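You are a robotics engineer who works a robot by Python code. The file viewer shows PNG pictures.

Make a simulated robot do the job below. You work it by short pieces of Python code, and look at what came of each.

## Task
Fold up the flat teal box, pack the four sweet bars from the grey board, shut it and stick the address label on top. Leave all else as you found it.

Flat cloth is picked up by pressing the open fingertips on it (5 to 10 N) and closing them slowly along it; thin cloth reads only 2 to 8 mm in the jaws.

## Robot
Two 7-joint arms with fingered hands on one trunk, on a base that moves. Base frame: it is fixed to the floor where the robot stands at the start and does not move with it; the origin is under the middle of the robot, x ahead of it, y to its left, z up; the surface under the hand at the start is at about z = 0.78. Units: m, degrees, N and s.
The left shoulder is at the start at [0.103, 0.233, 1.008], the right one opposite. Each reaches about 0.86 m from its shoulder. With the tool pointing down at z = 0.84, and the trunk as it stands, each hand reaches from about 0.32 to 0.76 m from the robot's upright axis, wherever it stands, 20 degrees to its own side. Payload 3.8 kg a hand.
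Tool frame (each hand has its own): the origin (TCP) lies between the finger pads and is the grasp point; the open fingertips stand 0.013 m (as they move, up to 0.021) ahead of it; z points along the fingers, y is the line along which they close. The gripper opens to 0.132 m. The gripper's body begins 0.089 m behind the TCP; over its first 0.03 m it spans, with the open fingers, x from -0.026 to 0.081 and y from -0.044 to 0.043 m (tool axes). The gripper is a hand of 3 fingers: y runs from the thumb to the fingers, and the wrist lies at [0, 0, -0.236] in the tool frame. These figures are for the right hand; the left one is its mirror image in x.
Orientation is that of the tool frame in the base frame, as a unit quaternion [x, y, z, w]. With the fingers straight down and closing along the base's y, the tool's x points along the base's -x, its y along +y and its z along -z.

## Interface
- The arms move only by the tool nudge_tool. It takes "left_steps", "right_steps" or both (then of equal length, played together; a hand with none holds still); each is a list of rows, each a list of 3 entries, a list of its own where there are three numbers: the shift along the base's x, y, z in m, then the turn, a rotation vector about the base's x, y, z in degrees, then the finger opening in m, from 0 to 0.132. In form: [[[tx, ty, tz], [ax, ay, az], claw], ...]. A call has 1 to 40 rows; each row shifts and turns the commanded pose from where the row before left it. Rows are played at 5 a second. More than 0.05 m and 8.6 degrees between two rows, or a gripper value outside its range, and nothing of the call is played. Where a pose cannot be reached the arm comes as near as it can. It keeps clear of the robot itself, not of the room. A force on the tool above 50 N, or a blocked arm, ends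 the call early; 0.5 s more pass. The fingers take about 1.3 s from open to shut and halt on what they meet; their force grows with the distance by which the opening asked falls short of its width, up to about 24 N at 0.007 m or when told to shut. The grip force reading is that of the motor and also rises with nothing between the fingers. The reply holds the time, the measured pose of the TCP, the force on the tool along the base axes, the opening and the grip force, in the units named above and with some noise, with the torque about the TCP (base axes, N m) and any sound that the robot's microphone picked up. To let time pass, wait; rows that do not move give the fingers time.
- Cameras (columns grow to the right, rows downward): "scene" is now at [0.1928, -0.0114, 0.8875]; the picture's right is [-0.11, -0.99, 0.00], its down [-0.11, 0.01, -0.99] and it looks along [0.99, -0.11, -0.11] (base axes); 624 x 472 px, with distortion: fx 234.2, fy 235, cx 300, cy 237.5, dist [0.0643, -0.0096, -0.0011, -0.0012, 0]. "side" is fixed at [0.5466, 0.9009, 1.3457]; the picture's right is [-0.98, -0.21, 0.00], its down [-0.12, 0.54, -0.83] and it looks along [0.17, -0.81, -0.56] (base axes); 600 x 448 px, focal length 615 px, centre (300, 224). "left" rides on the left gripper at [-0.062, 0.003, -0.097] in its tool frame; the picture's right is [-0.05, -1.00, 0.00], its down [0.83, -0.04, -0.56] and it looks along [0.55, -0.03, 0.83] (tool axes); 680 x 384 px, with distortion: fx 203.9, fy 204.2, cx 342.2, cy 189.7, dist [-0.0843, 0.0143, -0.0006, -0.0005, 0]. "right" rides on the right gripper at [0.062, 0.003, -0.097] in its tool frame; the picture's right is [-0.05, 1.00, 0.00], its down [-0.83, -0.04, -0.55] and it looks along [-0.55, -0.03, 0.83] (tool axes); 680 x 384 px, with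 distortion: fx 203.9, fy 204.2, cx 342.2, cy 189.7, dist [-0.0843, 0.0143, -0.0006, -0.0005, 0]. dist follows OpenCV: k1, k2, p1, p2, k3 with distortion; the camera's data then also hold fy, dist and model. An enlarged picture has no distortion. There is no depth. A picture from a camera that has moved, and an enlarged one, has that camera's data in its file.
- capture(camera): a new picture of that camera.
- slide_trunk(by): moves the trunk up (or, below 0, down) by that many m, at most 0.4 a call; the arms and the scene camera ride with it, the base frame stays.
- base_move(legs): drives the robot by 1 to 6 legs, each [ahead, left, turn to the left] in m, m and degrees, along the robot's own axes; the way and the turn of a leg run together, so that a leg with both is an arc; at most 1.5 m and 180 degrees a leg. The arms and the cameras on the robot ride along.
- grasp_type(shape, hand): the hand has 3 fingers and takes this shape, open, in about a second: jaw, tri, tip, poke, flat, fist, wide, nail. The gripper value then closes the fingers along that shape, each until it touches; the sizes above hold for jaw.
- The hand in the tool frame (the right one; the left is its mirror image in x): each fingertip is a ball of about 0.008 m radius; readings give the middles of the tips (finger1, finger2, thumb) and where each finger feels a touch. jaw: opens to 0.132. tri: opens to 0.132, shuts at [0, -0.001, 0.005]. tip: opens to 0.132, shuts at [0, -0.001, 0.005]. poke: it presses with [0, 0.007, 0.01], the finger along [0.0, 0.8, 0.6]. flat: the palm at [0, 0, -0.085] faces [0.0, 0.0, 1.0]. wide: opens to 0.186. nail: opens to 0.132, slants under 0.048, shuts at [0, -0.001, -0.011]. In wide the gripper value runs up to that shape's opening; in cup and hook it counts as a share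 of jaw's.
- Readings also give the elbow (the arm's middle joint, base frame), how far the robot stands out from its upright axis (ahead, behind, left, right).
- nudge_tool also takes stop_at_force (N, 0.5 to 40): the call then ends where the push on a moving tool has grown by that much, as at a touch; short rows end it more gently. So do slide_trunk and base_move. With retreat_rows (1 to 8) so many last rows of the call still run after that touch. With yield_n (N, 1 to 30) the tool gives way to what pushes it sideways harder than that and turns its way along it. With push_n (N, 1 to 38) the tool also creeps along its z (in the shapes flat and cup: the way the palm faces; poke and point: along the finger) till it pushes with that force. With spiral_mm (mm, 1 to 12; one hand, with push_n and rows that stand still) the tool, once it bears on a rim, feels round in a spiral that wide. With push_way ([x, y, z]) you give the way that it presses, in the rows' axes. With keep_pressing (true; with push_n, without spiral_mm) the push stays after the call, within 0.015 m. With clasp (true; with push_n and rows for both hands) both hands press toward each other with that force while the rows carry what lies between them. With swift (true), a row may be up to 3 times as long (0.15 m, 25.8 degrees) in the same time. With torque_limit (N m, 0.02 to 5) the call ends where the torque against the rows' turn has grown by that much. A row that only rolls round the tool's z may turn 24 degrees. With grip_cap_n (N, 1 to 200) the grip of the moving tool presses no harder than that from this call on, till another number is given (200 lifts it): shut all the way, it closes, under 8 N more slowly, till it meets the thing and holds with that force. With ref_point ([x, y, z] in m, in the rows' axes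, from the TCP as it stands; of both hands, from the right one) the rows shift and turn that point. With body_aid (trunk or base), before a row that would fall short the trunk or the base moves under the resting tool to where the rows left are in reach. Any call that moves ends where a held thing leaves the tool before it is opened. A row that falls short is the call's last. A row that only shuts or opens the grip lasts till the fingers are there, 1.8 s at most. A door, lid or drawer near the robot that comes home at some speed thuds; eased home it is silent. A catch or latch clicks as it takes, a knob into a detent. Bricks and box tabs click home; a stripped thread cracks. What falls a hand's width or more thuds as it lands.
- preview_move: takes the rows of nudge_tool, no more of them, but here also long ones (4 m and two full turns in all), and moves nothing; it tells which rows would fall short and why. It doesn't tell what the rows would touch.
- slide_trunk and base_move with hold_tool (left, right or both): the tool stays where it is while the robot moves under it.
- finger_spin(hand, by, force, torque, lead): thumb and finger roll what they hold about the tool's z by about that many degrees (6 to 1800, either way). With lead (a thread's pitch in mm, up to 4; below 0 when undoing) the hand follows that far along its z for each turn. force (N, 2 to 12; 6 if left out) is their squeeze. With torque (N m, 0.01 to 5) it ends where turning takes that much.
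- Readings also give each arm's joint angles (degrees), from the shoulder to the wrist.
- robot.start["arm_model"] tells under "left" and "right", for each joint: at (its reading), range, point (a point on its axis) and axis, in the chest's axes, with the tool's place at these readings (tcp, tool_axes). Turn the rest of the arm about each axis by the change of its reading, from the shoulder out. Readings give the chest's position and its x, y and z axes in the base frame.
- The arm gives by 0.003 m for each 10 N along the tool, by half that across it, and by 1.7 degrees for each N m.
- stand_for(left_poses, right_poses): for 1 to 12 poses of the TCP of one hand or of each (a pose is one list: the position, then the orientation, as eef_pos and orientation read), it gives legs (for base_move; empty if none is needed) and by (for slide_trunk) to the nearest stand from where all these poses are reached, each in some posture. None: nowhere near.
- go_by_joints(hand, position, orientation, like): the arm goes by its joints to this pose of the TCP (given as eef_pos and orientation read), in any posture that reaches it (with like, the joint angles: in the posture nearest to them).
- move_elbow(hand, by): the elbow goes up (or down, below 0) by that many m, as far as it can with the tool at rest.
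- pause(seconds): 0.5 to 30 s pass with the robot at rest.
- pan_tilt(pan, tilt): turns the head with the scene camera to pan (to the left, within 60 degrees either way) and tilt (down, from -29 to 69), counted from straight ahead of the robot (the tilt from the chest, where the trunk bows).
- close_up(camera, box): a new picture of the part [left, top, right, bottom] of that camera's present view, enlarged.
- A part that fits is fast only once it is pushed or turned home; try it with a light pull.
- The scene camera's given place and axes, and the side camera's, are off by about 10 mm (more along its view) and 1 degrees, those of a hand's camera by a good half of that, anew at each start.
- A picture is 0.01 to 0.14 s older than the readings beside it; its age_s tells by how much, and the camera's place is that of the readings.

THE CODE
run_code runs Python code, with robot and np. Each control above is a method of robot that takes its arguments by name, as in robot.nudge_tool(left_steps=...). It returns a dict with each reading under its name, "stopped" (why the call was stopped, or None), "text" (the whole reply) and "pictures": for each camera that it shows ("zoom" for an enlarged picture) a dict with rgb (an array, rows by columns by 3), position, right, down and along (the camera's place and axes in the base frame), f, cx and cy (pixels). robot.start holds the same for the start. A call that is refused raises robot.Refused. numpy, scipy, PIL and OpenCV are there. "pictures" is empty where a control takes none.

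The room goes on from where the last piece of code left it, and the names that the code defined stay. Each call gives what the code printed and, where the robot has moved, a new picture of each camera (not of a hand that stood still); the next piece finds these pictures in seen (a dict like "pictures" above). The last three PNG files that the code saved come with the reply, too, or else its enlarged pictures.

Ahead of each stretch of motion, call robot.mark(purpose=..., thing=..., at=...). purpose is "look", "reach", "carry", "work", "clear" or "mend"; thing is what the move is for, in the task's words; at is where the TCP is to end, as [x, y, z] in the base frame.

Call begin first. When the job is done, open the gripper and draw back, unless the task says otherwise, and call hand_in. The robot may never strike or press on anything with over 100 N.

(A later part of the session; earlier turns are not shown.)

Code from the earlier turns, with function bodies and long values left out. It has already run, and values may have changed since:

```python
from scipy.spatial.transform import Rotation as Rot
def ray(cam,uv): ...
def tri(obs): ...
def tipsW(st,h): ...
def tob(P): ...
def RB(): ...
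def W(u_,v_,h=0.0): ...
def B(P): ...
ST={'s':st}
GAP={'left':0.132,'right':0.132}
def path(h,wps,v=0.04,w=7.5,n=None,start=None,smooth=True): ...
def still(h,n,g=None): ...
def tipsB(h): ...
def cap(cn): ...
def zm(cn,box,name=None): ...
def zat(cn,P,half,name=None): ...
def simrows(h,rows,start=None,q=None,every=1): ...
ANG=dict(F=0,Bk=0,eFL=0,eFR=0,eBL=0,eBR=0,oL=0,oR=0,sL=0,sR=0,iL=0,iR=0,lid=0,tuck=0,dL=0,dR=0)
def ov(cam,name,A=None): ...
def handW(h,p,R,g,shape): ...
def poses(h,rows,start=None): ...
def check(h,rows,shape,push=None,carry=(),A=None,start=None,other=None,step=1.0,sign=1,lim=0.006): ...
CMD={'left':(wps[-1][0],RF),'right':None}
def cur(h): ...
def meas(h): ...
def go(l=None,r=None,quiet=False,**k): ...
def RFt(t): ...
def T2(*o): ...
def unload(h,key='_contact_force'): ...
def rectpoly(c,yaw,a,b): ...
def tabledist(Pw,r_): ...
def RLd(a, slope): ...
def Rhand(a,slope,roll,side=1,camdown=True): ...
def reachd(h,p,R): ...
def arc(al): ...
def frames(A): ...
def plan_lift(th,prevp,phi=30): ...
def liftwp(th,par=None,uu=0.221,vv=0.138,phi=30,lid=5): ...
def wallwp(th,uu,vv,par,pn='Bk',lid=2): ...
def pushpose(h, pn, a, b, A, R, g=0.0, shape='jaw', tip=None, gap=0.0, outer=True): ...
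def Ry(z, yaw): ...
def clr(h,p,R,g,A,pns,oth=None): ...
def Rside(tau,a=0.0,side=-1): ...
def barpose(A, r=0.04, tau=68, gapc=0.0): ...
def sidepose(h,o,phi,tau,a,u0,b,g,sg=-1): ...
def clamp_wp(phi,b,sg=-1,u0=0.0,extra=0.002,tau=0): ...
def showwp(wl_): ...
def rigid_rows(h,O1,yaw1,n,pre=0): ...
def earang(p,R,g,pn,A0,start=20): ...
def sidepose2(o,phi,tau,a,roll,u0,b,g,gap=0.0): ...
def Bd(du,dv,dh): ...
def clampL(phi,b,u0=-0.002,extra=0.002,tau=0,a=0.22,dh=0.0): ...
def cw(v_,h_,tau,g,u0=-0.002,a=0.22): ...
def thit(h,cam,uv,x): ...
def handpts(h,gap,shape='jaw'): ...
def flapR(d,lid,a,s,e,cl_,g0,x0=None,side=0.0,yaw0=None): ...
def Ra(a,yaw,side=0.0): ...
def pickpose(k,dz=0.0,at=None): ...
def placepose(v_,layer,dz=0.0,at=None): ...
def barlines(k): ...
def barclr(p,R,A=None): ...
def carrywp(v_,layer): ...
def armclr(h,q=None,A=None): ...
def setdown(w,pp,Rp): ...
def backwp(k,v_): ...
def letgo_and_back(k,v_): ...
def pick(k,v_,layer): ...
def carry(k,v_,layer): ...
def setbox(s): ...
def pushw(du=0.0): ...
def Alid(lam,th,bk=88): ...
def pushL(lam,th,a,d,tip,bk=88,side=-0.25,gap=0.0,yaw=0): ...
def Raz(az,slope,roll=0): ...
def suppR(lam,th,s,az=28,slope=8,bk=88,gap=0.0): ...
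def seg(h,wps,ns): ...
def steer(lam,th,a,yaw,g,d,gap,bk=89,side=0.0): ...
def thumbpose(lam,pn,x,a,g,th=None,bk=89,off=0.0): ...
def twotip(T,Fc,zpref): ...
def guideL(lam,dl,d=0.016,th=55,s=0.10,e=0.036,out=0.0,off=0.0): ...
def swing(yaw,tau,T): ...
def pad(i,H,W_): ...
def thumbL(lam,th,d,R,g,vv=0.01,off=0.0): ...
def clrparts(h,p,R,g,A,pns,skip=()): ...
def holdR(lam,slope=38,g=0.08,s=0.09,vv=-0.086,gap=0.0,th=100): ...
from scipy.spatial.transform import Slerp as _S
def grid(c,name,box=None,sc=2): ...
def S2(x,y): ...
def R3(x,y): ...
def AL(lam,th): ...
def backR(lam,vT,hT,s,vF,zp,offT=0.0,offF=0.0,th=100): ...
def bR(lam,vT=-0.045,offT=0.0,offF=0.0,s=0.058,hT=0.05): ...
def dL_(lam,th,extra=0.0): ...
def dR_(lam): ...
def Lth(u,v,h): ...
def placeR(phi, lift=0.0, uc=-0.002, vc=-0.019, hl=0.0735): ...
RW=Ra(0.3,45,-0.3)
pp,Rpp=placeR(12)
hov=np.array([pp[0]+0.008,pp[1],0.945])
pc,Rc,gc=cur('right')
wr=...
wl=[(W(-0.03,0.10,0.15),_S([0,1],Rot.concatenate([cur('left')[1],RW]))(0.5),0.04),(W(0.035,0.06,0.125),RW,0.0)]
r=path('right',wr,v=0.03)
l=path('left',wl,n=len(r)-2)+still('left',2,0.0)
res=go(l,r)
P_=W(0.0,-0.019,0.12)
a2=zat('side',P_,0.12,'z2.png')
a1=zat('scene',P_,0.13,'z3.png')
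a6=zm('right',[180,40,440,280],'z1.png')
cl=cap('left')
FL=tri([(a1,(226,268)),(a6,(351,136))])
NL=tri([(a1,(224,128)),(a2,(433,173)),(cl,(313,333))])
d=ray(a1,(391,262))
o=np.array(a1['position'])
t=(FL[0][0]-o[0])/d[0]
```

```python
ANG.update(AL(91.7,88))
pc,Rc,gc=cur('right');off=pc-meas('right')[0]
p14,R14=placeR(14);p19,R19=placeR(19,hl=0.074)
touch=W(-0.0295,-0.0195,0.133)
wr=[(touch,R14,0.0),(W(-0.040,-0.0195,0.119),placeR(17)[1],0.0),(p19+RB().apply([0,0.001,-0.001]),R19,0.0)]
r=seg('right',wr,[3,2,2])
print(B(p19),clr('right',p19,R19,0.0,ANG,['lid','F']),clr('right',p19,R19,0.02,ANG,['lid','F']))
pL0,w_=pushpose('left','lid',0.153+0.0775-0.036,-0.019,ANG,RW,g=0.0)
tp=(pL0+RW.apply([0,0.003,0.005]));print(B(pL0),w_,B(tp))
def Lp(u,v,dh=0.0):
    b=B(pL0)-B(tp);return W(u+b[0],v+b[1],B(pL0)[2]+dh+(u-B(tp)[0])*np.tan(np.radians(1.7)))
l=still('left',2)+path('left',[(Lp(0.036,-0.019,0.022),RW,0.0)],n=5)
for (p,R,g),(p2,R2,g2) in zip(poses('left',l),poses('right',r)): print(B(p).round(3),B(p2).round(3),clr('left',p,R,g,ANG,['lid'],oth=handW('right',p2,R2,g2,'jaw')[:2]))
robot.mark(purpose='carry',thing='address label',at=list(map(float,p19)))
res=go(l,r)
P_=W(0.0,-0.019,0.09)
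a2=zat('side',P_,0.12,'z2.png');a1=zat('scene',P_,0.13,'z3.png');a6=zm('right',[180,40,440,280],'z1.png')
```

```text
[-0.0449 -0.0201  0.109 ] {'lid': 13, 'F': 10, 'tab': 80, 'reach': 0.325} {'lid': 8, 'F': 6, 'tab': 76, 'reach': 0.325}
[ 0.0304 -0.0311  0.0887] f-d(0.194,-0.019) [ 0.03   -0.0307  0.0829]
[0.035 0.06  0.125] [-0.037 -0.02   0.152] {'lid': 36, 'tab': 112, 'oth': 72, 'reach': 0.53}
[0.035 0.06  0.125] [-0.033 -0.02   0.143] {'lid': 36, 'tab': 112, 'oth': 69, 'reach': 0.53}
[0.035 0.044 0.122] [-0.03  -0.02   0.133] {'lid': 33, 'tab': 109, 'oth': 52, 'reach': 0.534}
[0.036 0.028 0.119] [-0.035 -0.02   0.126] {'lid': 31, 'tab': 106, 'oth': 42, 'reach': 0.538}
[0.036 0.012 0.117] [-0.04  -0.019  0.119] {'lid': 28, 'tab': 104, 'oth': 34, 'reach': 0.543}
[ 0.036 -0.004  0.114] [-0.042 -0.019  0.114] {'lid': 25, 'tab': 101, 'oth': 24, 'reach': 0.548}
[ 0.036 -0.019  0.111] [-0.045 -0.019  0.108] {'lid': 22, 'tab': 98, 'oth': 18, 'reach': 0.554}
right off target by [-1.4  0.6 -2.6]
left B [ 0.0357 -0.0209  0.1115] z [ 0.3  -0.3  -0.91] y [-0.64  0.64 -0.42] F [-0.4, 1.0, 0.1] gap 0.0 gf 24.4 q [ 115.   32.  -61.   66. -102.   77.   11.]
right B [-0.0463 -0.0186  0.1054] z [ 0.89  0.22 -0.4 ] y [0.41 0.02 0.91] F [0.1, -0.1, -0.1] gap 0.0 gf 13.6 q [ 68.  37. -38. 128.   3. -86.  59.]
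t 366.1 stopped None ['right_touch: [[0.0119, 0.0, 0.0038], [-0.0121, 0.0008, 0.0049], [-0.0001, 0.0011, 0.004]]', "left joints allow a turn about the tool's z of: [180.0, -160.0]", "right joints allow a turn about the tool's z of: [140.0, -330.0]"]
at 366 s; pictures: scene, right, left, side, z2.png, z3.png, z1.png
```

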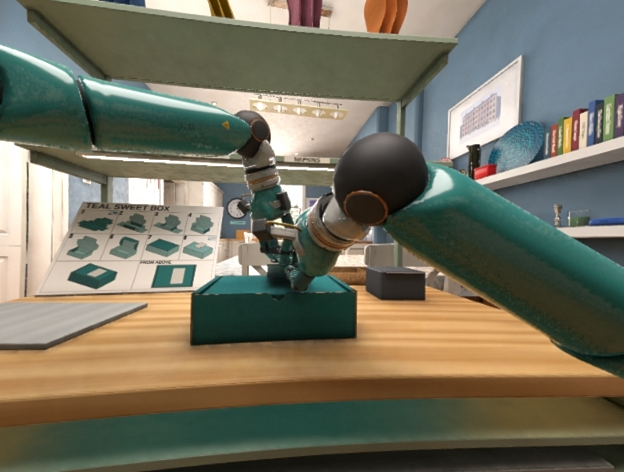

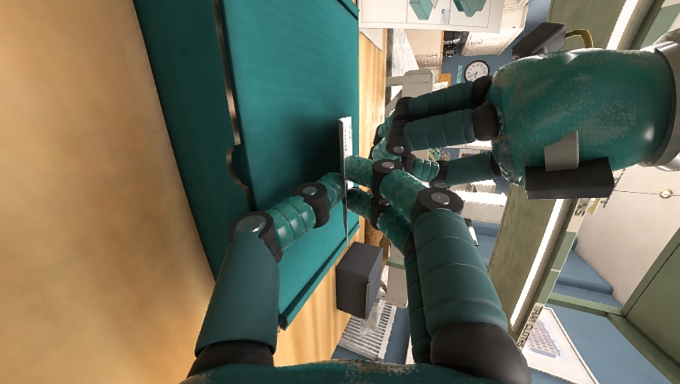

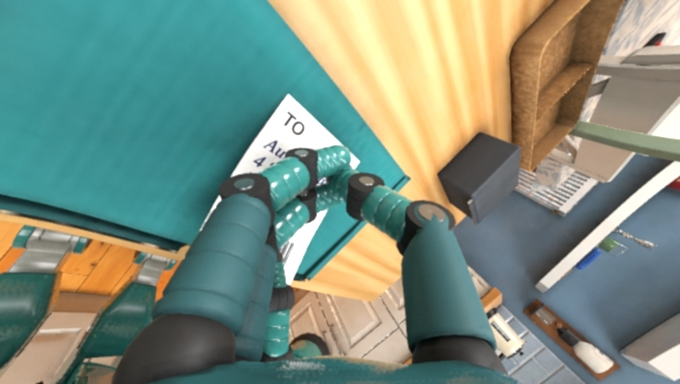

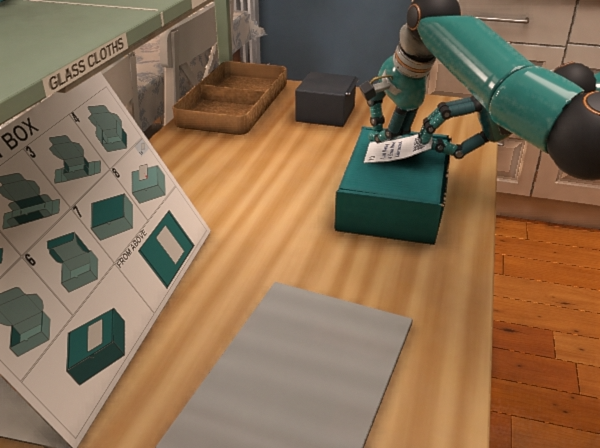

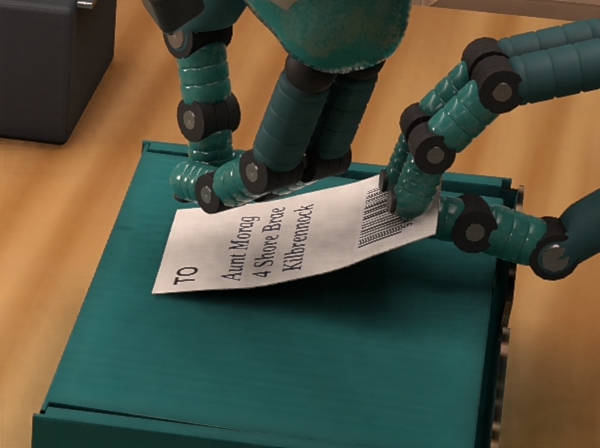

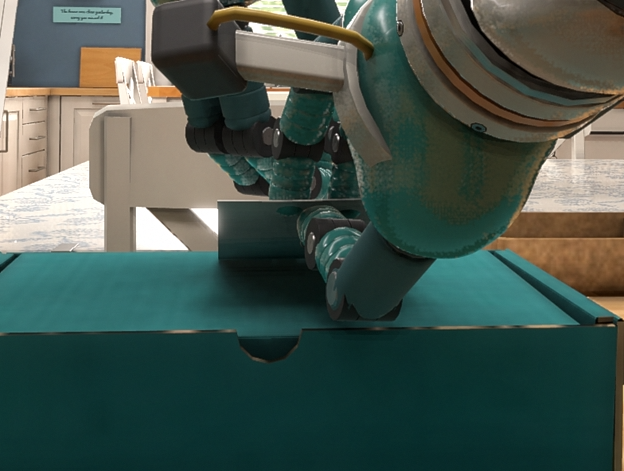

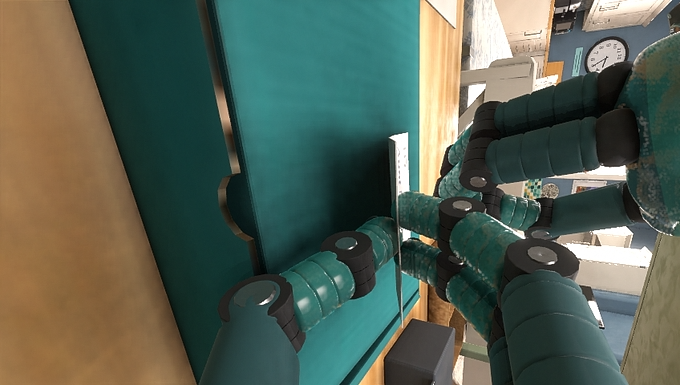

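```python
cl=cap('left')
FL=tri([(a2,(151,293)),(cl,(288,93))]);FR=tri([(a2,(176,210)),(cl,(360,161))]);NL=tri([(a2,(436,235)),(a1,(218,201))])
print(B(FL[0]),FL[1],B(FR[0]),FR[1],B(NL[0]),NL[1])
hw=handW('right',*meas('right')[:2],0.0,'jaw');hw2=handW('right',*meas('right')[:2],0.02,'jaw')
for u in (0.036,0.042):
  for dh in (0.022,0.01,0.0):
    Pw,r_,n=handW('left',Lp(u,-0.019,dh),RW,0.0,'jaw')
    o=[]
    for H in (hw,hw2):
        D=np.linalg.norm(Pw[:,None]-H[0][None],axis=2)-r_[:,None]-H[1][None];i,j=np.unravel_index(D.argmin(),D.shape);o.append((round(D.min()*1000),n[i],H[2][j]))
    print(u,dh,o)
print(tipsB('left').round(4))
```

```text
[0.0545 0.0219 0.0744] [0.00015748030595272636, 0.00015748030595297936] [ 0.0554 -0.0531  0.075 ] [0.0002782327847851601, 0.00027823278478504826] [-0.0527  0.0195  0.1115] [4.7657596384008965e-05, 4.7657596383835e-05]
0.036 0.022 [(20, 'f+p', 'f+d'), (13, 'f+p', 'f+d')]
0.036 0.01 [(16, 'f+p', 'f+d'), (12, 'f+p', 'f+d')]
0.036 0.0 [(16, 'f+p', 'f+d'), (12, 'f+p', 'f+d')]
0.042 0.022 [(25, 'f+p', 'f+d'), (19, 'f+p', 'f+d')]
0.042 0.01 [(22, 'f+p', 'f+d'), (17, 'f+p', 'f+d')]
0.042 0.0 [(21, 'f+p', 'f+d'), (17, 'f+p', 'f+d')]
[[ 0.0445 -0.0127  0.1067]
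 [ 0.0269 -0.0298  0.1069]
 [ 0.0375 -0.0238  0.111 ]]
at 366 s; pictures: none, as the robot has not moved
```

```python
pt=Lp(0.038,-0.0165,0.001)
robot.mark(purpose='work',thing='address label (press on)',at=list(map(float,Lp(0.038,-0.0165,0.0))))
res=go(path('left',[(pt,RW,0.0)],n=3),None,quiet=True)
print(res['left_contact_force'],B(res['left_eef_pos']))
res=go(still('left',4,0.0),None,push_n=6,push_way=[0,0,-1],keep_pressing=True)
print(tipsB('left').round(4))
P_=W(0.0,-0.019,0.09)
a2=zat('side',P_,0.12,'z2.png')
```

```text
[-0.1, 0.5, -0.2] [ 0.0391 -0.0167  0.0903]
left off target by [-0.   0.2 -6.7]
left B [ 0.0384 -0.0168  0.0833] z [ 0.3  -0.3  -0.91] y [-0.64  0.64 -0.42] F [-0.6, 0.6, 5.3] gap 0.0 gf 23.9 q [ 112.   32.  -62.   66. -103.   74.   10.]
right B [-0.046  -0.0186  0.1056] z [ 0.89  0.22 -0.4 ] y [0.4  0.01 0.91] F [0.4, -0.9, -0.8] gap 0.0 gf 13.6 q [ 68.  38. -38. 128.   3. -86.  59.]
t 368.3 stopped None ['left_mean force: [-0.08, 0.08, 1.44]', 'left_still pressing with: 6', 'right_mean force: [0.42, -0.01, -0.27]', 'right_touch: [[0.0119, 0.0015, 0.0038], [-0.0121, 0.0016, 0.0037], [-0.0001, -0.0001, 0.0041]]', "left joints allow a turn about the tool's z of: [180.0, -180.0]"]
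[[ 0.0473 -0.0099  0.0804]
 [ 0.03   -0.0251  0.0799]
 [ 0.0402 -0.0196  0.0828]]
at 368 s; pictures: scene, left, side, z2.png
```

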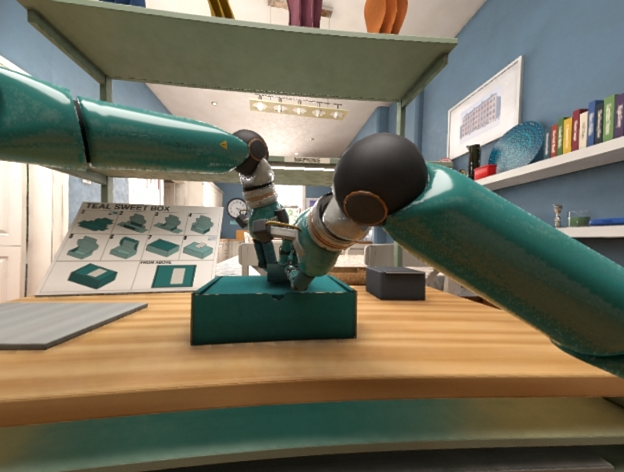

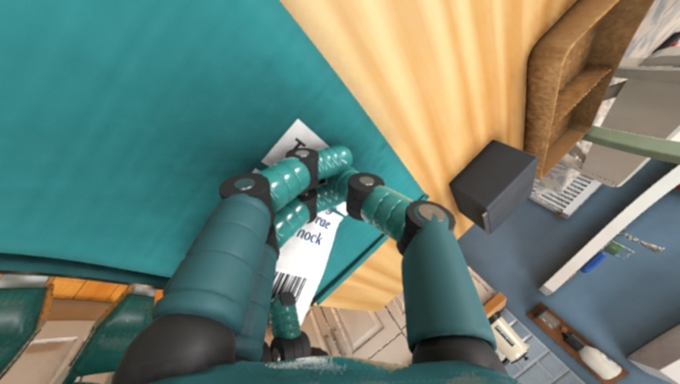

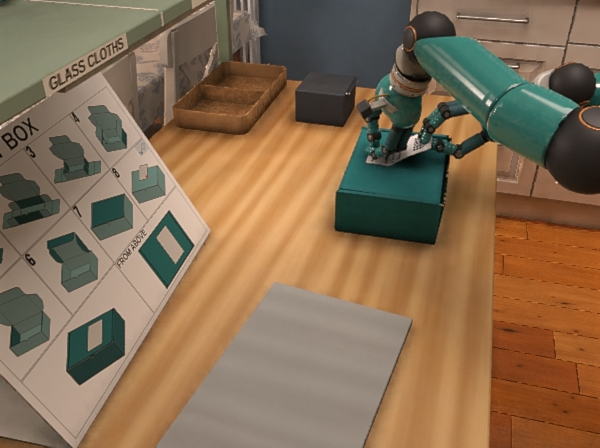

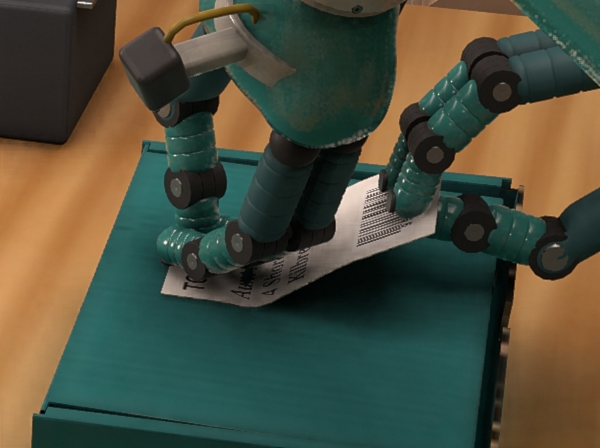

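```python
CMD['right']=None
pc,Rc,gc=cur('right')
wr=[(pc+[-0.002,0,0.005],Rc,0.016),(W(-0.062,-0.022,0.114),Raz(13,30,90),0.02),(W(-0.086,-0.036,0.122),Raz(14,40,90),0.03),(W(-0.088,-0.12,0.15),Raz(16,50,90),0.06),(W(-0.06,-0.26,0.20),Raz(20,55,90),0.09)]
r=seg('right',wr,[2,2,2,3,4])
hl=handW('left',*meas('left')[:2],0.0,'jaw')
for p,R,g in poses('right',r): print(B(p).round(3),'th',B(p+R.apply([0,-g/2-0.008,0.005])).round(3),clr('right',p,R,g,ANG,['lid','F'],oth=hl[:2]))
simrows('right',r,every=2)
print(robot.preview_move(right_steps=r)['text'][:100])
```

```text
[-0.047 -0.019  0.108] th [-0.047 -0.018  0.095] {'lid': 11, 'F': 8, 'tab': 77, 'oth': 17, 'reach': 0.325}
[-0.048 -0.019  0.111] th [-0.05  -0.018  0.094] {'lid': 11, 'F': 8, 'tab': 78, 'oth': 17, 'reach': 0.323}
[-0.055 -0.02   0.112] th [-0.058 -0.02   0.095] {'lid': 15, 'F': 13, 'tab': 82, 'oth': 22, 'reach': 0.32}
[-0.062 -0.022  0.114] th [-0.067 -0.023  0.096] {'lid': 18, 'F': 16, 'tab': 87, 'oth': 27, 'reach': 0.319}
[-0.074 -0.029  0.118] th [-0.081 -0.031  0.098] {'lid': 21, 'F': 20, 'tab': 93, 'oth': 37, 'reach': 0.314}
[-0.086 -0.036  0.122] th [-0.097 -0.039  0.101] {'lid': 30, 'F': 25, 'tab': 96, 'oth': 44, 'reach': 0.313}
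[-0.087 -0.064  0.131] th [-0.102 -0.068  0.108] {'lid': 38, 'F': 33, 'tab': 103, 'oth': 48, 'reach': 0.311}
[-0.087 -0.092  0.141] th [-0.107 -0.097  0.114] {'lid': 46, 'F': 42, 'tab': 109, 'oth': 61, 'reach': 0.314}
[-0.088 -0.12   0.15 ] th [-0.113 -0.127  0.122] {'lid': 58, 'F': 51, 'tab': 117, 'oth': 80, 'reach': 0.321}
[-0.081 -0.155  0.162] th [-0.109 -0.164  0.132] {'lid': 80, 'F': 72, 'tab': 127, 'oth': 108, 'reach': 0.332}
[-0.074 -0.19   0.175] th [-0.105 -0.2    0.143] {'lid': 111, 'F': 102, 'tab': 138, 'oth': 139, 'reach': 0.347}
[-0.067 -0.225  0.188] th [-0.102 -0.237  0.154] {'lid': 145, 'F': 137, 'tab': 149, 'oth': 173, 'reach': 0.367}
[-0.06 -0.26  0.2 ] th [-0.098 -0.274  0.166] {'lid': 181, 'F': 173, 'tab': 161, 'oth': 207, 'reach': 0.39}
1 [ 68.  37. -38. 128.   3. -87.  59.] 0.0 0.0 [ 0.26 -0.36  0.84] [ 0.32 -0.1   0.98]
3 [ 70.  37. -37. 129.   7. -92.  56.] 0.0 0.0 [ 0.27 -0.35  0.85] [ 0.32 -0.1   1.  ]
5 [  75.   38.  -34.  131.   19. -101.   54.] 0.0 0.0 [ 0.29 -0.35  0.87] [ 0.32 -0.1   1.04]
7 [  80.   49.  -32.  132.   39. -102.   59.] 0.0 0.0 [ 0.3  -0.39  0.93] [ 0.33 -0.14  1.08]
9 [  80.   59.  -25.  130.   56. -100.   54.] 0.0 0.0 [ 0.28 -0.44  0.96] [ 0.34 -0.19  1.11]
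11 [ 75.  70. -15. 124.  68. -94.  42.] 0.0 0.0 [ 0.24 -0.48  0.99] [ 0.36 -0.26  1.15]
13 [ 71.  78.  -8. 114.  78. -92.  27.] 0.0 0.0 [ 0.21 -0.51  1.01] [ 0.39 -0.34  1.18]
every row is in reach
right fingertips at the last pose, as now bent (base frame): [[0.518, -0.28, 0
at 368 s; pictures: scene, side
```

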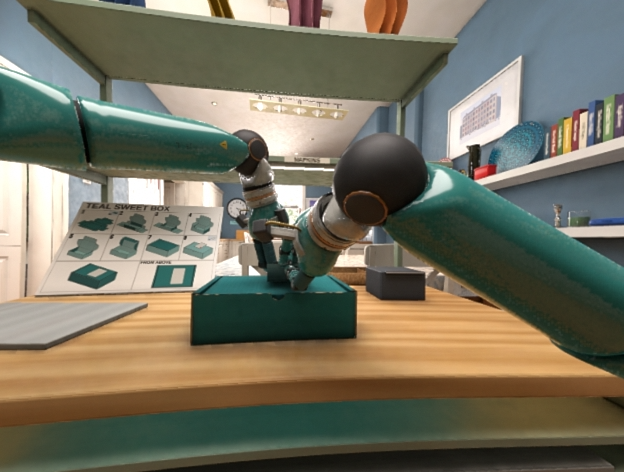

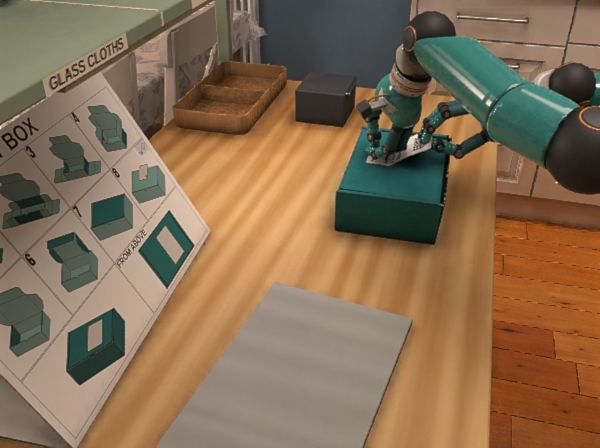

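```python
r1=still('right',1,0.016)+seg('right',wr[:3],[1,2,2]);r1[1][2]=0.02;r1[2][2]=0.02
robot.mark(purpose='clear',thing='address label',at=list(map(float,wr[-1][0])))
res=go(None,r1,stop_at_force=4)
a2=zat('side',P_,0.12,'z2.png');a1=zat('scene',P_,0.13,'z3.png')
```

```text
right off target by [ 36.9  16.3 -10.9]
left B [ 0.0381 -0.0173  0.0829] z [ 0.3  -0.3  -0.91] y [-0.64  0.64 -0.42] F [-1.2, -0.1, 5.1] gap 0.0 gf 23.9 q [ 112.   32.  -62.   66. -103.   74.   10.]
right B [-0.0491 -0.0197  0.1111] z [ 0.89  0.22 -0.4 ] y [0.41 0.02 0.91] F [1.0, -0.3, -0.5] gap 0.0212 gf 0.0 q [ 70.  38. -38. 129.   4. -88.  59.]
t 370.4 stopped stopped in row 4 (right hand): the force on the tool changed by as much as was asked; the commanded pose now lies on the row's line, as far along as the tool got ['left_still pressing with: 6', 'right_touch: [-, -, [-0.0014, -0.0116, 0.0057]]', "right joints allow a turn about the tool's z of: [140.0, -330.0]", "stopped in row 4 (right hand): the force on the tool changed by as much as was asked; the commanded pose now lies on the row's line, as far along as the tool got"]
at 371 s; pictures: scene, right, side, z2.png, z3.png
```

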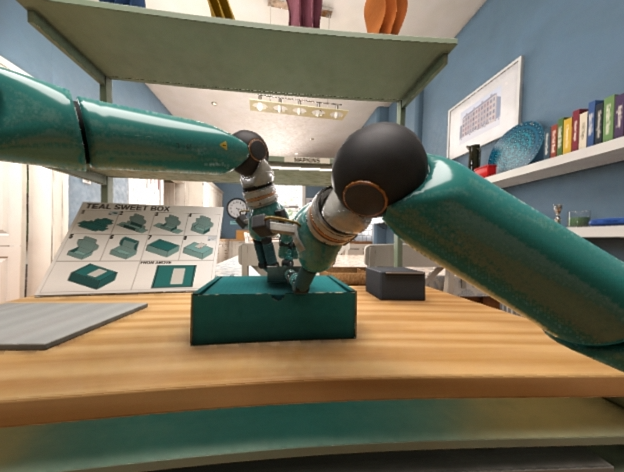

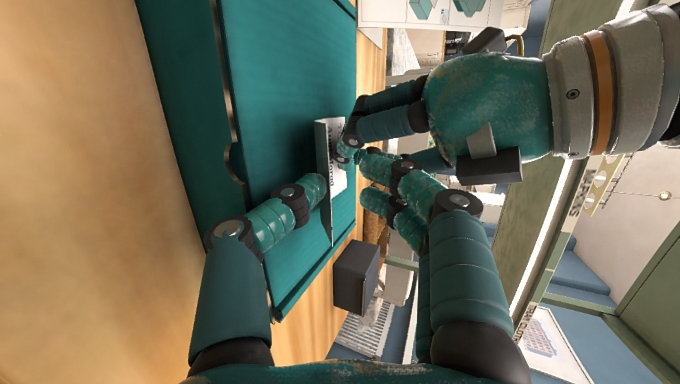

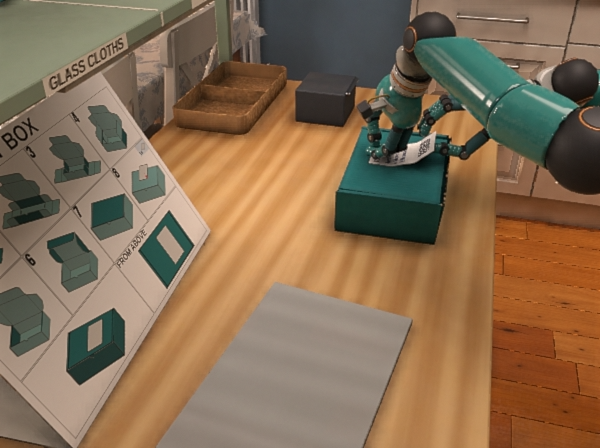

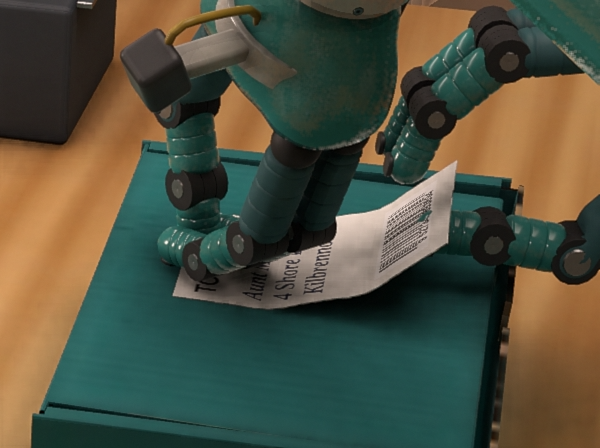

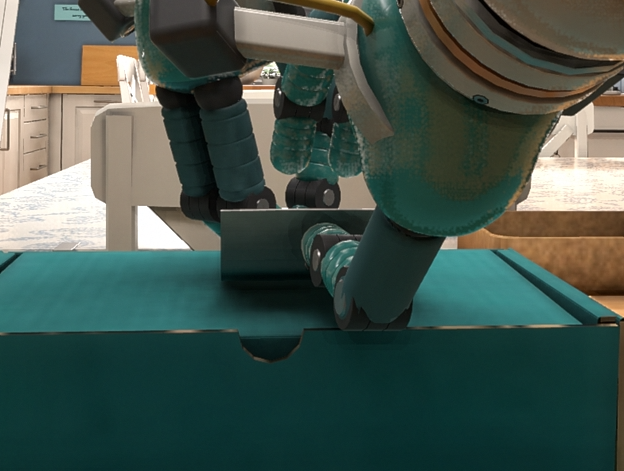

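```python
tb=tipsW(ST['s'],'right')[2]
b1=zat('right',tb,0.04,'z1.png');b2=zat('side',tb,0.05,'z2.png');b3=zat('scene',tb,0.06,'z3.png')
print(tipsB('right').round(4),tipsB('left').round(4));print(ST['s']['text'][:2200])
```

```text
[[-0.0397 -0.006   0.1264]
 [-0.0356 -0.0292  0.1246]
 [-0.0532 -0.0191  0.0922]] [[ 0.0471 -0.0104  0.0801]
 [ 0.0297 -0.0256  0.0794]
 [ 0.04   -0.0201  0.0824]]
time: 370.4
left_eef_pos: [0.6189, -0.0525, 0.8659]
left_orientation: [-0.36, 0.907, -0.202, 0.081]
left_contact_force: [-1.2, -0.1, 5.1]
left_still pressing with: 6
left_ft_torque: [0.02, 0.02, -0.01]
left_finger_gap: 0.0
left_grasp_force: 23.9
left_shape: jaw
left_fingertips: [[-0.0112, -0.0001, 0.0032], [0.0118, 0.0015, 0.0031], [0.0007, -0.0028, 0.0019]]
left_joint angles: [111.9, 32.2, -61.5, 66.0, -102.9, 74.3, 10.4]
left_elbow: [0.3656, 0.2514, 1.0347]
right_eef_pos: [0.5317, -0.0527, 0.8941]
right_orientation: [0.549, 0.632, 0.437, 0.327]
right_contact_force: [1.0, -0.3, -0.5]
right_ft_torque: [0.01, 0.04, 0.02]
right_finger_gap: 0.0212
right_grasp_force: 0.0
right_shape: jaw
right_fingertips: [[0.0125, 0.0181, 0.0051], [-0.0112, 0.0176, 0.0045], [0.0002, -0.0189, 0.0041]]
right_touch: [-, -, [-0.0014, -0.0116, 0.0057]]
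right_joint angles: [69.5, 37.7, -38.2, 128.7, 3.8, -88.1, 58.9]
right_elbow: [0.2686, -0.3556, 0.8499]
right joints allow a turn about the tool's z of: [140.0, -330.0]
trunk travel left (down, up): [-0.349, 0.133]
robot x, y, heading: [-0.0573, 0.0032, 0.1]
stands out: [0.702, 0.28, 0.325, 0.428]
chest position: [-0.0058, 0.0009, 1.0487]
chest axes: [[0.8737, -0.0001, -0.4864], [0.0001, 1.0, 0.0], [0.4864, 0.0, 0.8737]]
head pan, tilt: [-8.0, 0.0]
stopped in row 4 (right hand): the force on the tool changed by as much as was asked; the commanded pose now lies on the row's line, as far along as the tool got
at 371 s; pictures: z1.png, z2.png, z3.png
```

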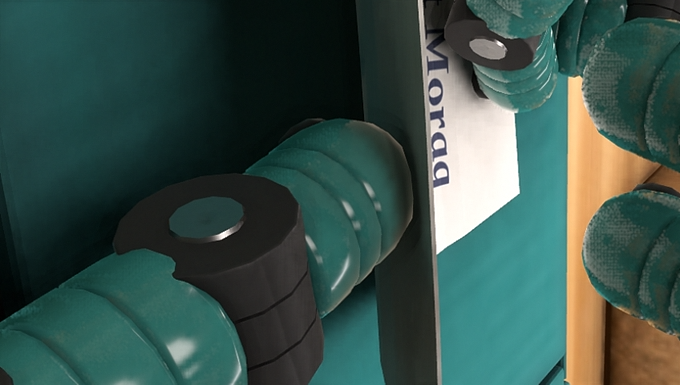

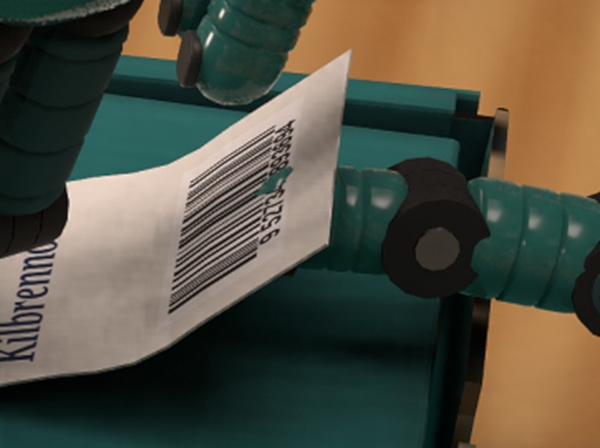

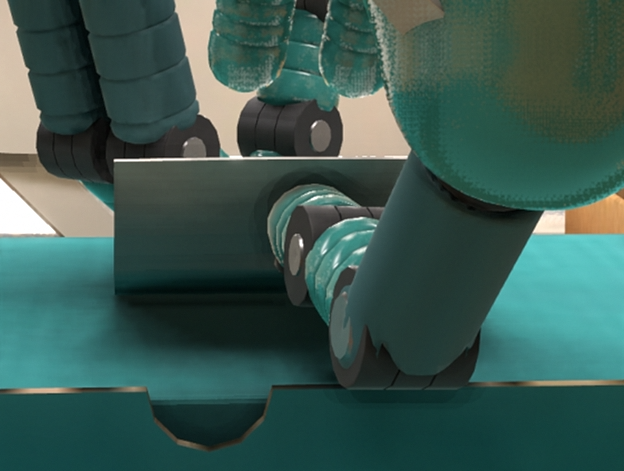

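```python
robot.mark(purpose='work',thing='address label (press on)',at=list(map(float,meas('left')[0])))
res=go(still('left',3,0.0),None,push_n=14,push_way=[0,0,-1],keep_pressing=True)
CMD['right']=None;pc,Rc,gc=cur('right')
r1=seg('right',[(W(-0.061,-0.021,0.112),Raz(13,27,90),0.02)],[3])
robot.mark(purpose='clear',thing='address label',at=list(map(float,wr[-1][0])))
res=go(None,r1,stop_at_force=7)
print(tipsB('right').round(4))
a2=zat('side',P_,0.12,'z2.png')
```

```text
left B [ 0.0379 -0.0163  0.082 ] z [ 0.31 -0.31 -0.9 ] y [-0.64  0.64 -0.43] F [-2.5, 2.0, 13.5] gap 0.0 gf 23.9 q [ 112.   32.  -62.   66. -103.   74.   10.]
right B [-0.0496 -0.0199  0.1132] z [ 0.89  0.22 -0.4 ] y [0.41 0.03 0.91] F [-0.4, -0.5, 0.6] gap 0.0198 gf 0.1 q [ 70.  38. -38. 129.   4. -88.  59.]
t 371.6 stopped None ['left_mean force: [-2.39, 1.13, 10.94]', 'left_still pressing with: 14', 'right_mean force: [0.14, -0.51, -0.13]', 'right_touch: [-, -, [-0.0007, -0.0118, 0.007]]', "left joints allow a turn about the tool's z of: [180.0, -180.0]"]
right off target by [ 8.1 -0.1 -2.2]
left B [ 0.0381 -0.0166  0.082 ] z [ 0.3  -0.31 -0.9 ] y [-0.64  0.64 -0.43] F [-3.2, 1.1, 13.8] gap 0.0 gf 24.1 q [ 112.   32.  -62.   66. -103.   74.   10.]
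right B [-0.0529 -0.0211  0.1098] z [ 0.88  0.2  -0.44] y [0.43 0.08 0.9 ] F [4.7, 1.2, -3.4] gap 0.0135 gf 12.1 q [ 71.  38. -38. 129.   6. -91.  57.]
t 372.9 stopped stopped in row 3 (right hand): the force on the tool changed by as much as was asked; the commanded pose now lies on the row's line, as far along as the tool got ['left_still pressing with: 14', 'right_touch: [-, -, [-0.0007, -0.0022, 0.0014]]', "right joints allow a turn about the tool's z of: [150.0, -330.0]", "stopped in row 3 (right hand): the force on the tool changed by as much as was asked; the commanded pose now lies on the row's line, as far along as the tool got"]
[[-0.0505 -0.0088  0.1159]
 [-0.0449 -0.0312  0.1157]
 [-0.0566 -0.0222  0.1001]]
at 373 s; pictures: scene, right, side, z2.png
```

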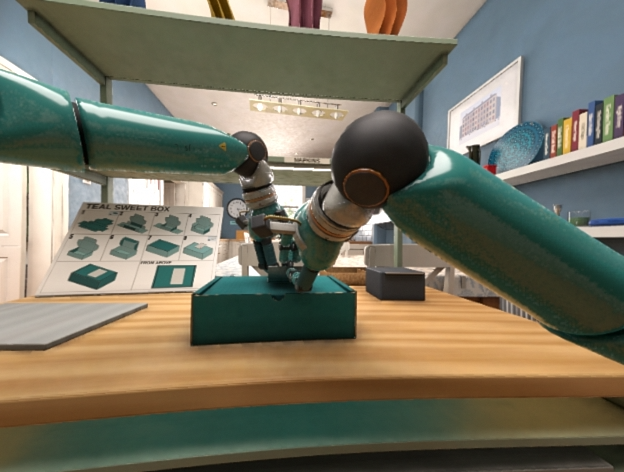

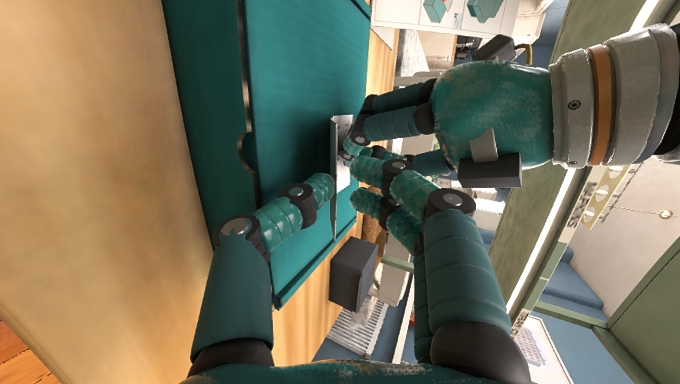

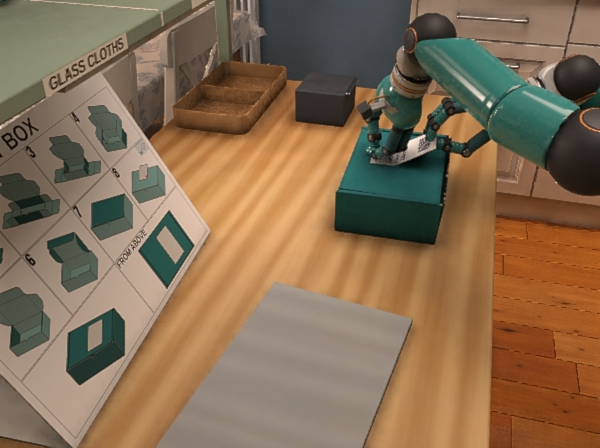

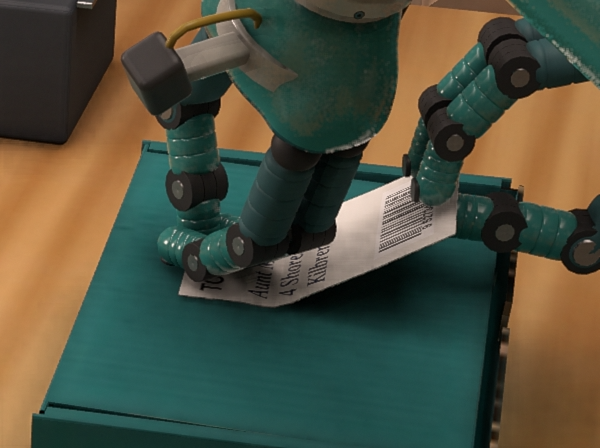

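```python
print([x for x in ST['s']['text'].split('\n') if x.startswith('right_f')])
res=robot.pause(seconds=0.6);ST['s']=res
print('\n'.join(x for x in res['text'].split('\n') if any(k in x for k in('force','gap','tips','touch','press','heard','torque'))))
print(tipsB('right').round(4),B(res['right_eef_pos']))
tb=tipsW(ST['s'],'right')[2]
b1=zat('right',tb,0.05,'z1.png');b2=zat('side',W(-0.01,-0.01,0.085),0.09,'z2.png');b3=zat('scene',tb,0.06,'z3.png')
```

```text
['right_ft_torque: [0.04, 0.06, 0.01]', 'right_finger_gap: 0.0135', 'right_fingertips: [[0.0116, 0.0075, 0.002], [-0.0115, 0.0079, 0.0024], [-0.0004, -0.0104, 0.0008]]']
left_contact_force: [-1.5, 1.5, 14.4]
left_mean force: [-1.57, 0.41, 13.15]
left_still pressing with: 14
left_ft_torque: [0.02, -0.04, 0.0]
left_finger_gap: 0.0
left_grasp_force: 24.0
left_fingertips: [[-0.0112, -0.0001, 0.0032], [0.0127, 0.0008, 0.003], [-0.0007, -0.0015, 0.0008]]
right_contact_force: [-0.2, -0.2, -0.3]
right_mean force: [-0.12, -0.14, -0.02]
right_ft_torque: [0.02, -0.03, -0.01]
right_finger_gap: 0.0223
right_grasp_force: 0.0
right_fingertips: [[0.012, 0.0176, 0.005], [-0.0122, 0.018, 0.0051], [-0.0004, -0.0247, 0.0044]]
right_touch: [-, -, [-0.0013, -0.0159, 0.0067]]
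[[-0.0457 -0.0073  0.1265]
 [-0.0401 -0.0308  0.1264]
 [-0.0617 -0.023   0.0886]] [-0.055  -0.0215  0.1127]
at 374 s; pictures: scene, right, side, z1.png, z2.png, z3.png
```

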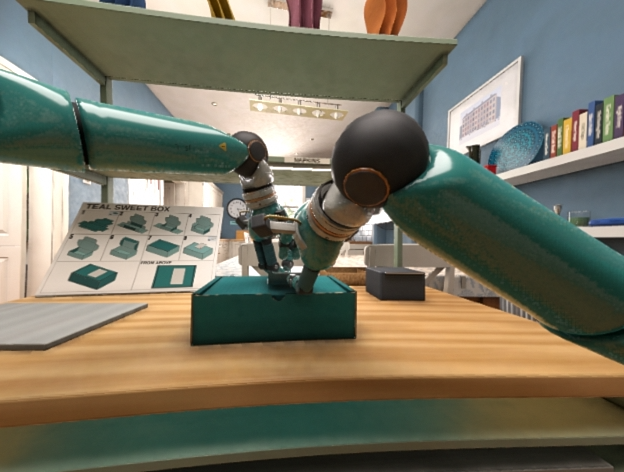

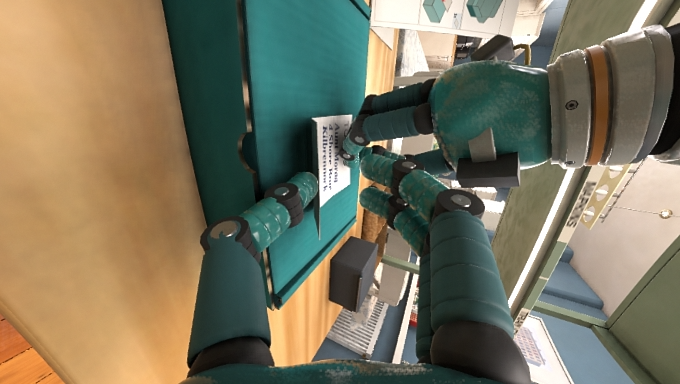

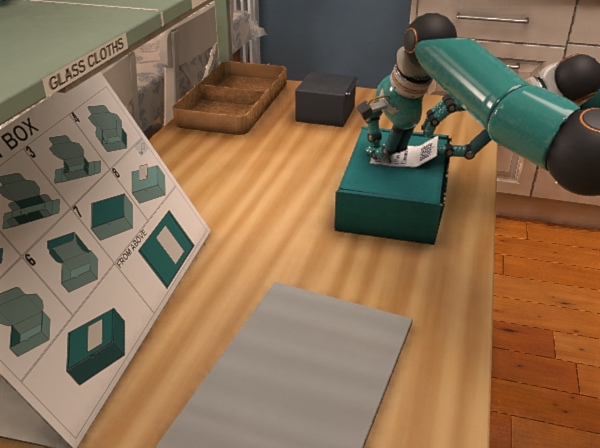

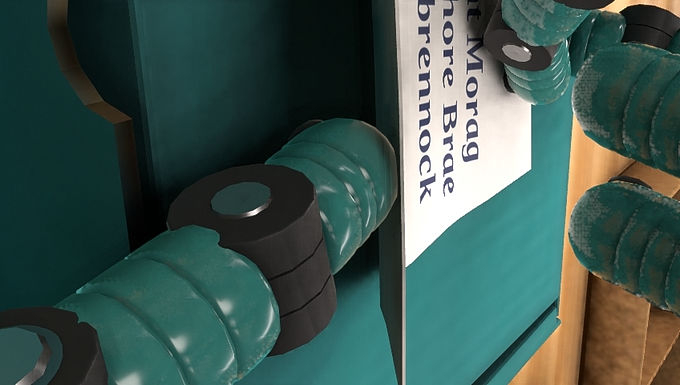

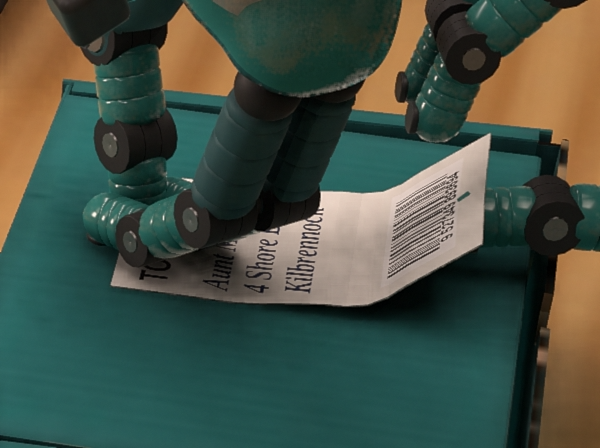

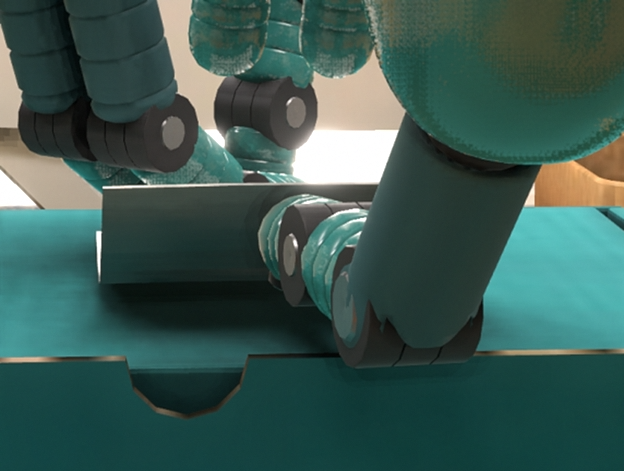

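```python
CMD['right']=None;GAP['right']=0.0223;pc,Rc,gc=cur('right')
yR=Rc.apply([0,1,0]);G2_=0.038
r1=[[list(map(float,yR*0.004)),[0,0,0],G2_]]*1+[[list(map(float,yR*0.002)),[0,0,0],G2_]]
bk=RB().apply([-0.0015,0,0.0001])
r1+=[[list(map(float,bk)),[0,0,0],G2_] for i in range(11)]
for p,R,g in poses('right',r1)[1::5]: print(B(p+R.apply([0,-g/2-0.008,0.005])).round(4),clr('right',p,R,g,ANG,['lid','F'],oth=hl[:2]))
robot.mark(purpose='clear',thing='address label',at=list(map(float,wr[-1][0])))
res=go(None,r1,stop_at_force=5)
print(tipsB('right').round(4))
b2=zat('side',W(-0.01,-0.01,0.085),0.09,'z2.png')
```

```text
[-0.0597 -0.0222  0.0916] {'lid': 13, 'F': 12, 'tab': 84, 'oth': 16, 'reach': 0.322}
[-0.0672 -0.0222  0.0921] {'lid': 14, 'F': 12, 'tab': 84, 'oth': 22, 'reach': 0.315}
[-0.0747 -0.0222  0.0926] {'lid': 15, 'F': 14, 'tab': 85, 'oth': 28, 'reach': 0.309}
right off target by [11.9 -0.1 -2. ]
left B [ 0.0381 -0.0167  0.0819] z [ 0.31 -0.31 -0.9 ] y [-0.64  0.64 -0.43] F [-1.7, -0.1, 13.1] gap 0.0 gf 24.2 q [ 112.   32.  -62.   66. -103.   74.   10.]
right B [-0.057  -0.021   0.1172] z [ 0.87  0.2  -0.44] y [0.43 0.08 0.9 ] F [1.1, -0.1, -0.1] gap 0.0375 gf 0.0 q [ 71.  38. -38. 130.   7. -92.  56.]
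t 376.0 stopped stopped in row 8 (right hand): the force on the tool changed by as much as was asked; the commanded pose now lies on the row's line, as far along as the tool got ['left_still pressing with: 14', 'right_touch: [-, -, [-0.0011, -0.0185, 0.0045]]', "right joints allow a turn about the tool's z of: [150.0, -330.0]", "stopped in row 8 (right hand): the force on the tool changed by as much as was asked; the commanded pose now lies on the row's line, as far along as the tool got"]
[[-0.0437 -0.0057  0.1388]
 [-0.0384 -0.0298  0.1386]
 [-0.0653 -0.0226  0.0912]]
at 376 s; pictures: scene, right, side, z2.png
```

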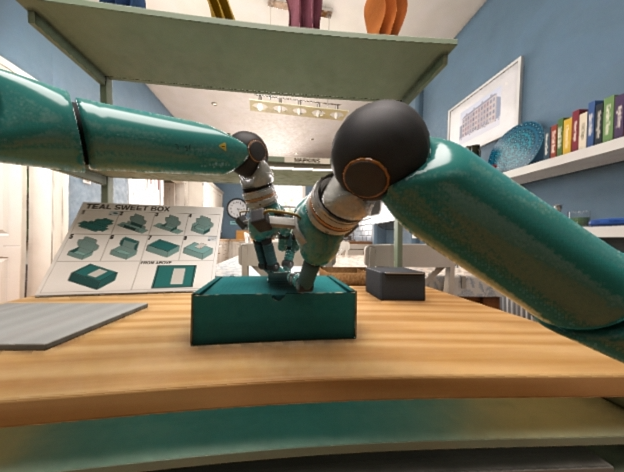

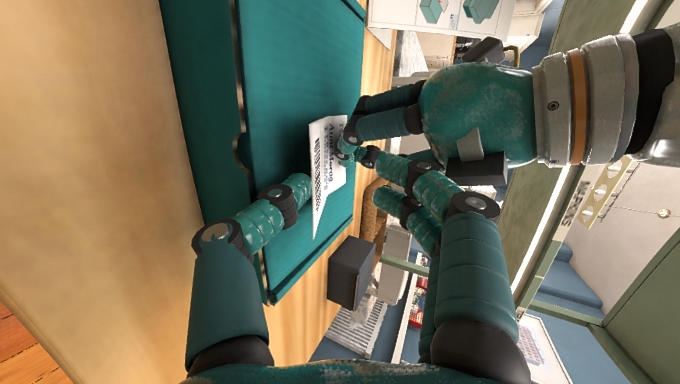

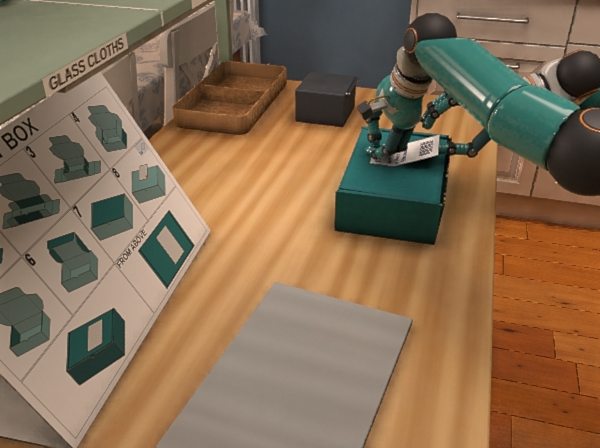

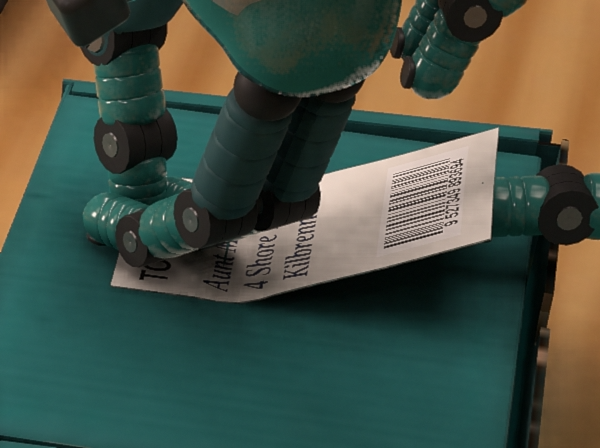

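```python
CMD['right']=None;GAP['right']=G2_
r1=[[list(map(float,RB().apply([-0.0008,0,-0.0001]))),[0,0,0],G2_] for i in range(18)]
res=go(None,r1,stop_at_force=6.5)
print(tipsB('right').round(4))
b2=zat('side',W(-0.01,-0.01,0.085),0.09,'z2.png')
```

```text
left B [ 0.0382 -0.0167  0.0819] z [ 0.31 -0.31 -0.9 ] y [-0.64  0.64 -0.43] F [-1.9, 1.0, 13.6] gap 0.0 gf 23.8 q [ 112.   32.  -62.   66. -103.   74.   10.]
right B [-0.0709 -0.0196  0.1155] z [ 0.87  0.2  -0.44] y [0.43 0.08 0.9 ] F [0.0, -0.1, 0.6] gap 0.0385 gf 0.1 q [ 70.  37. -38. 132.   6. -94.  57.]
t 380.5 stopped None ['left_still pressing with: 14', "right joints allow a turn about the tool's z of: [140.0, -330.0]"]
[[-0.0576 -0.0043  0.1371]
 [-0.0523 -0.0283  0.1369]
 [-0.0792 -0.0208  0.0882]]
at 381 s; pictures: scene, right, side, z2.png
```

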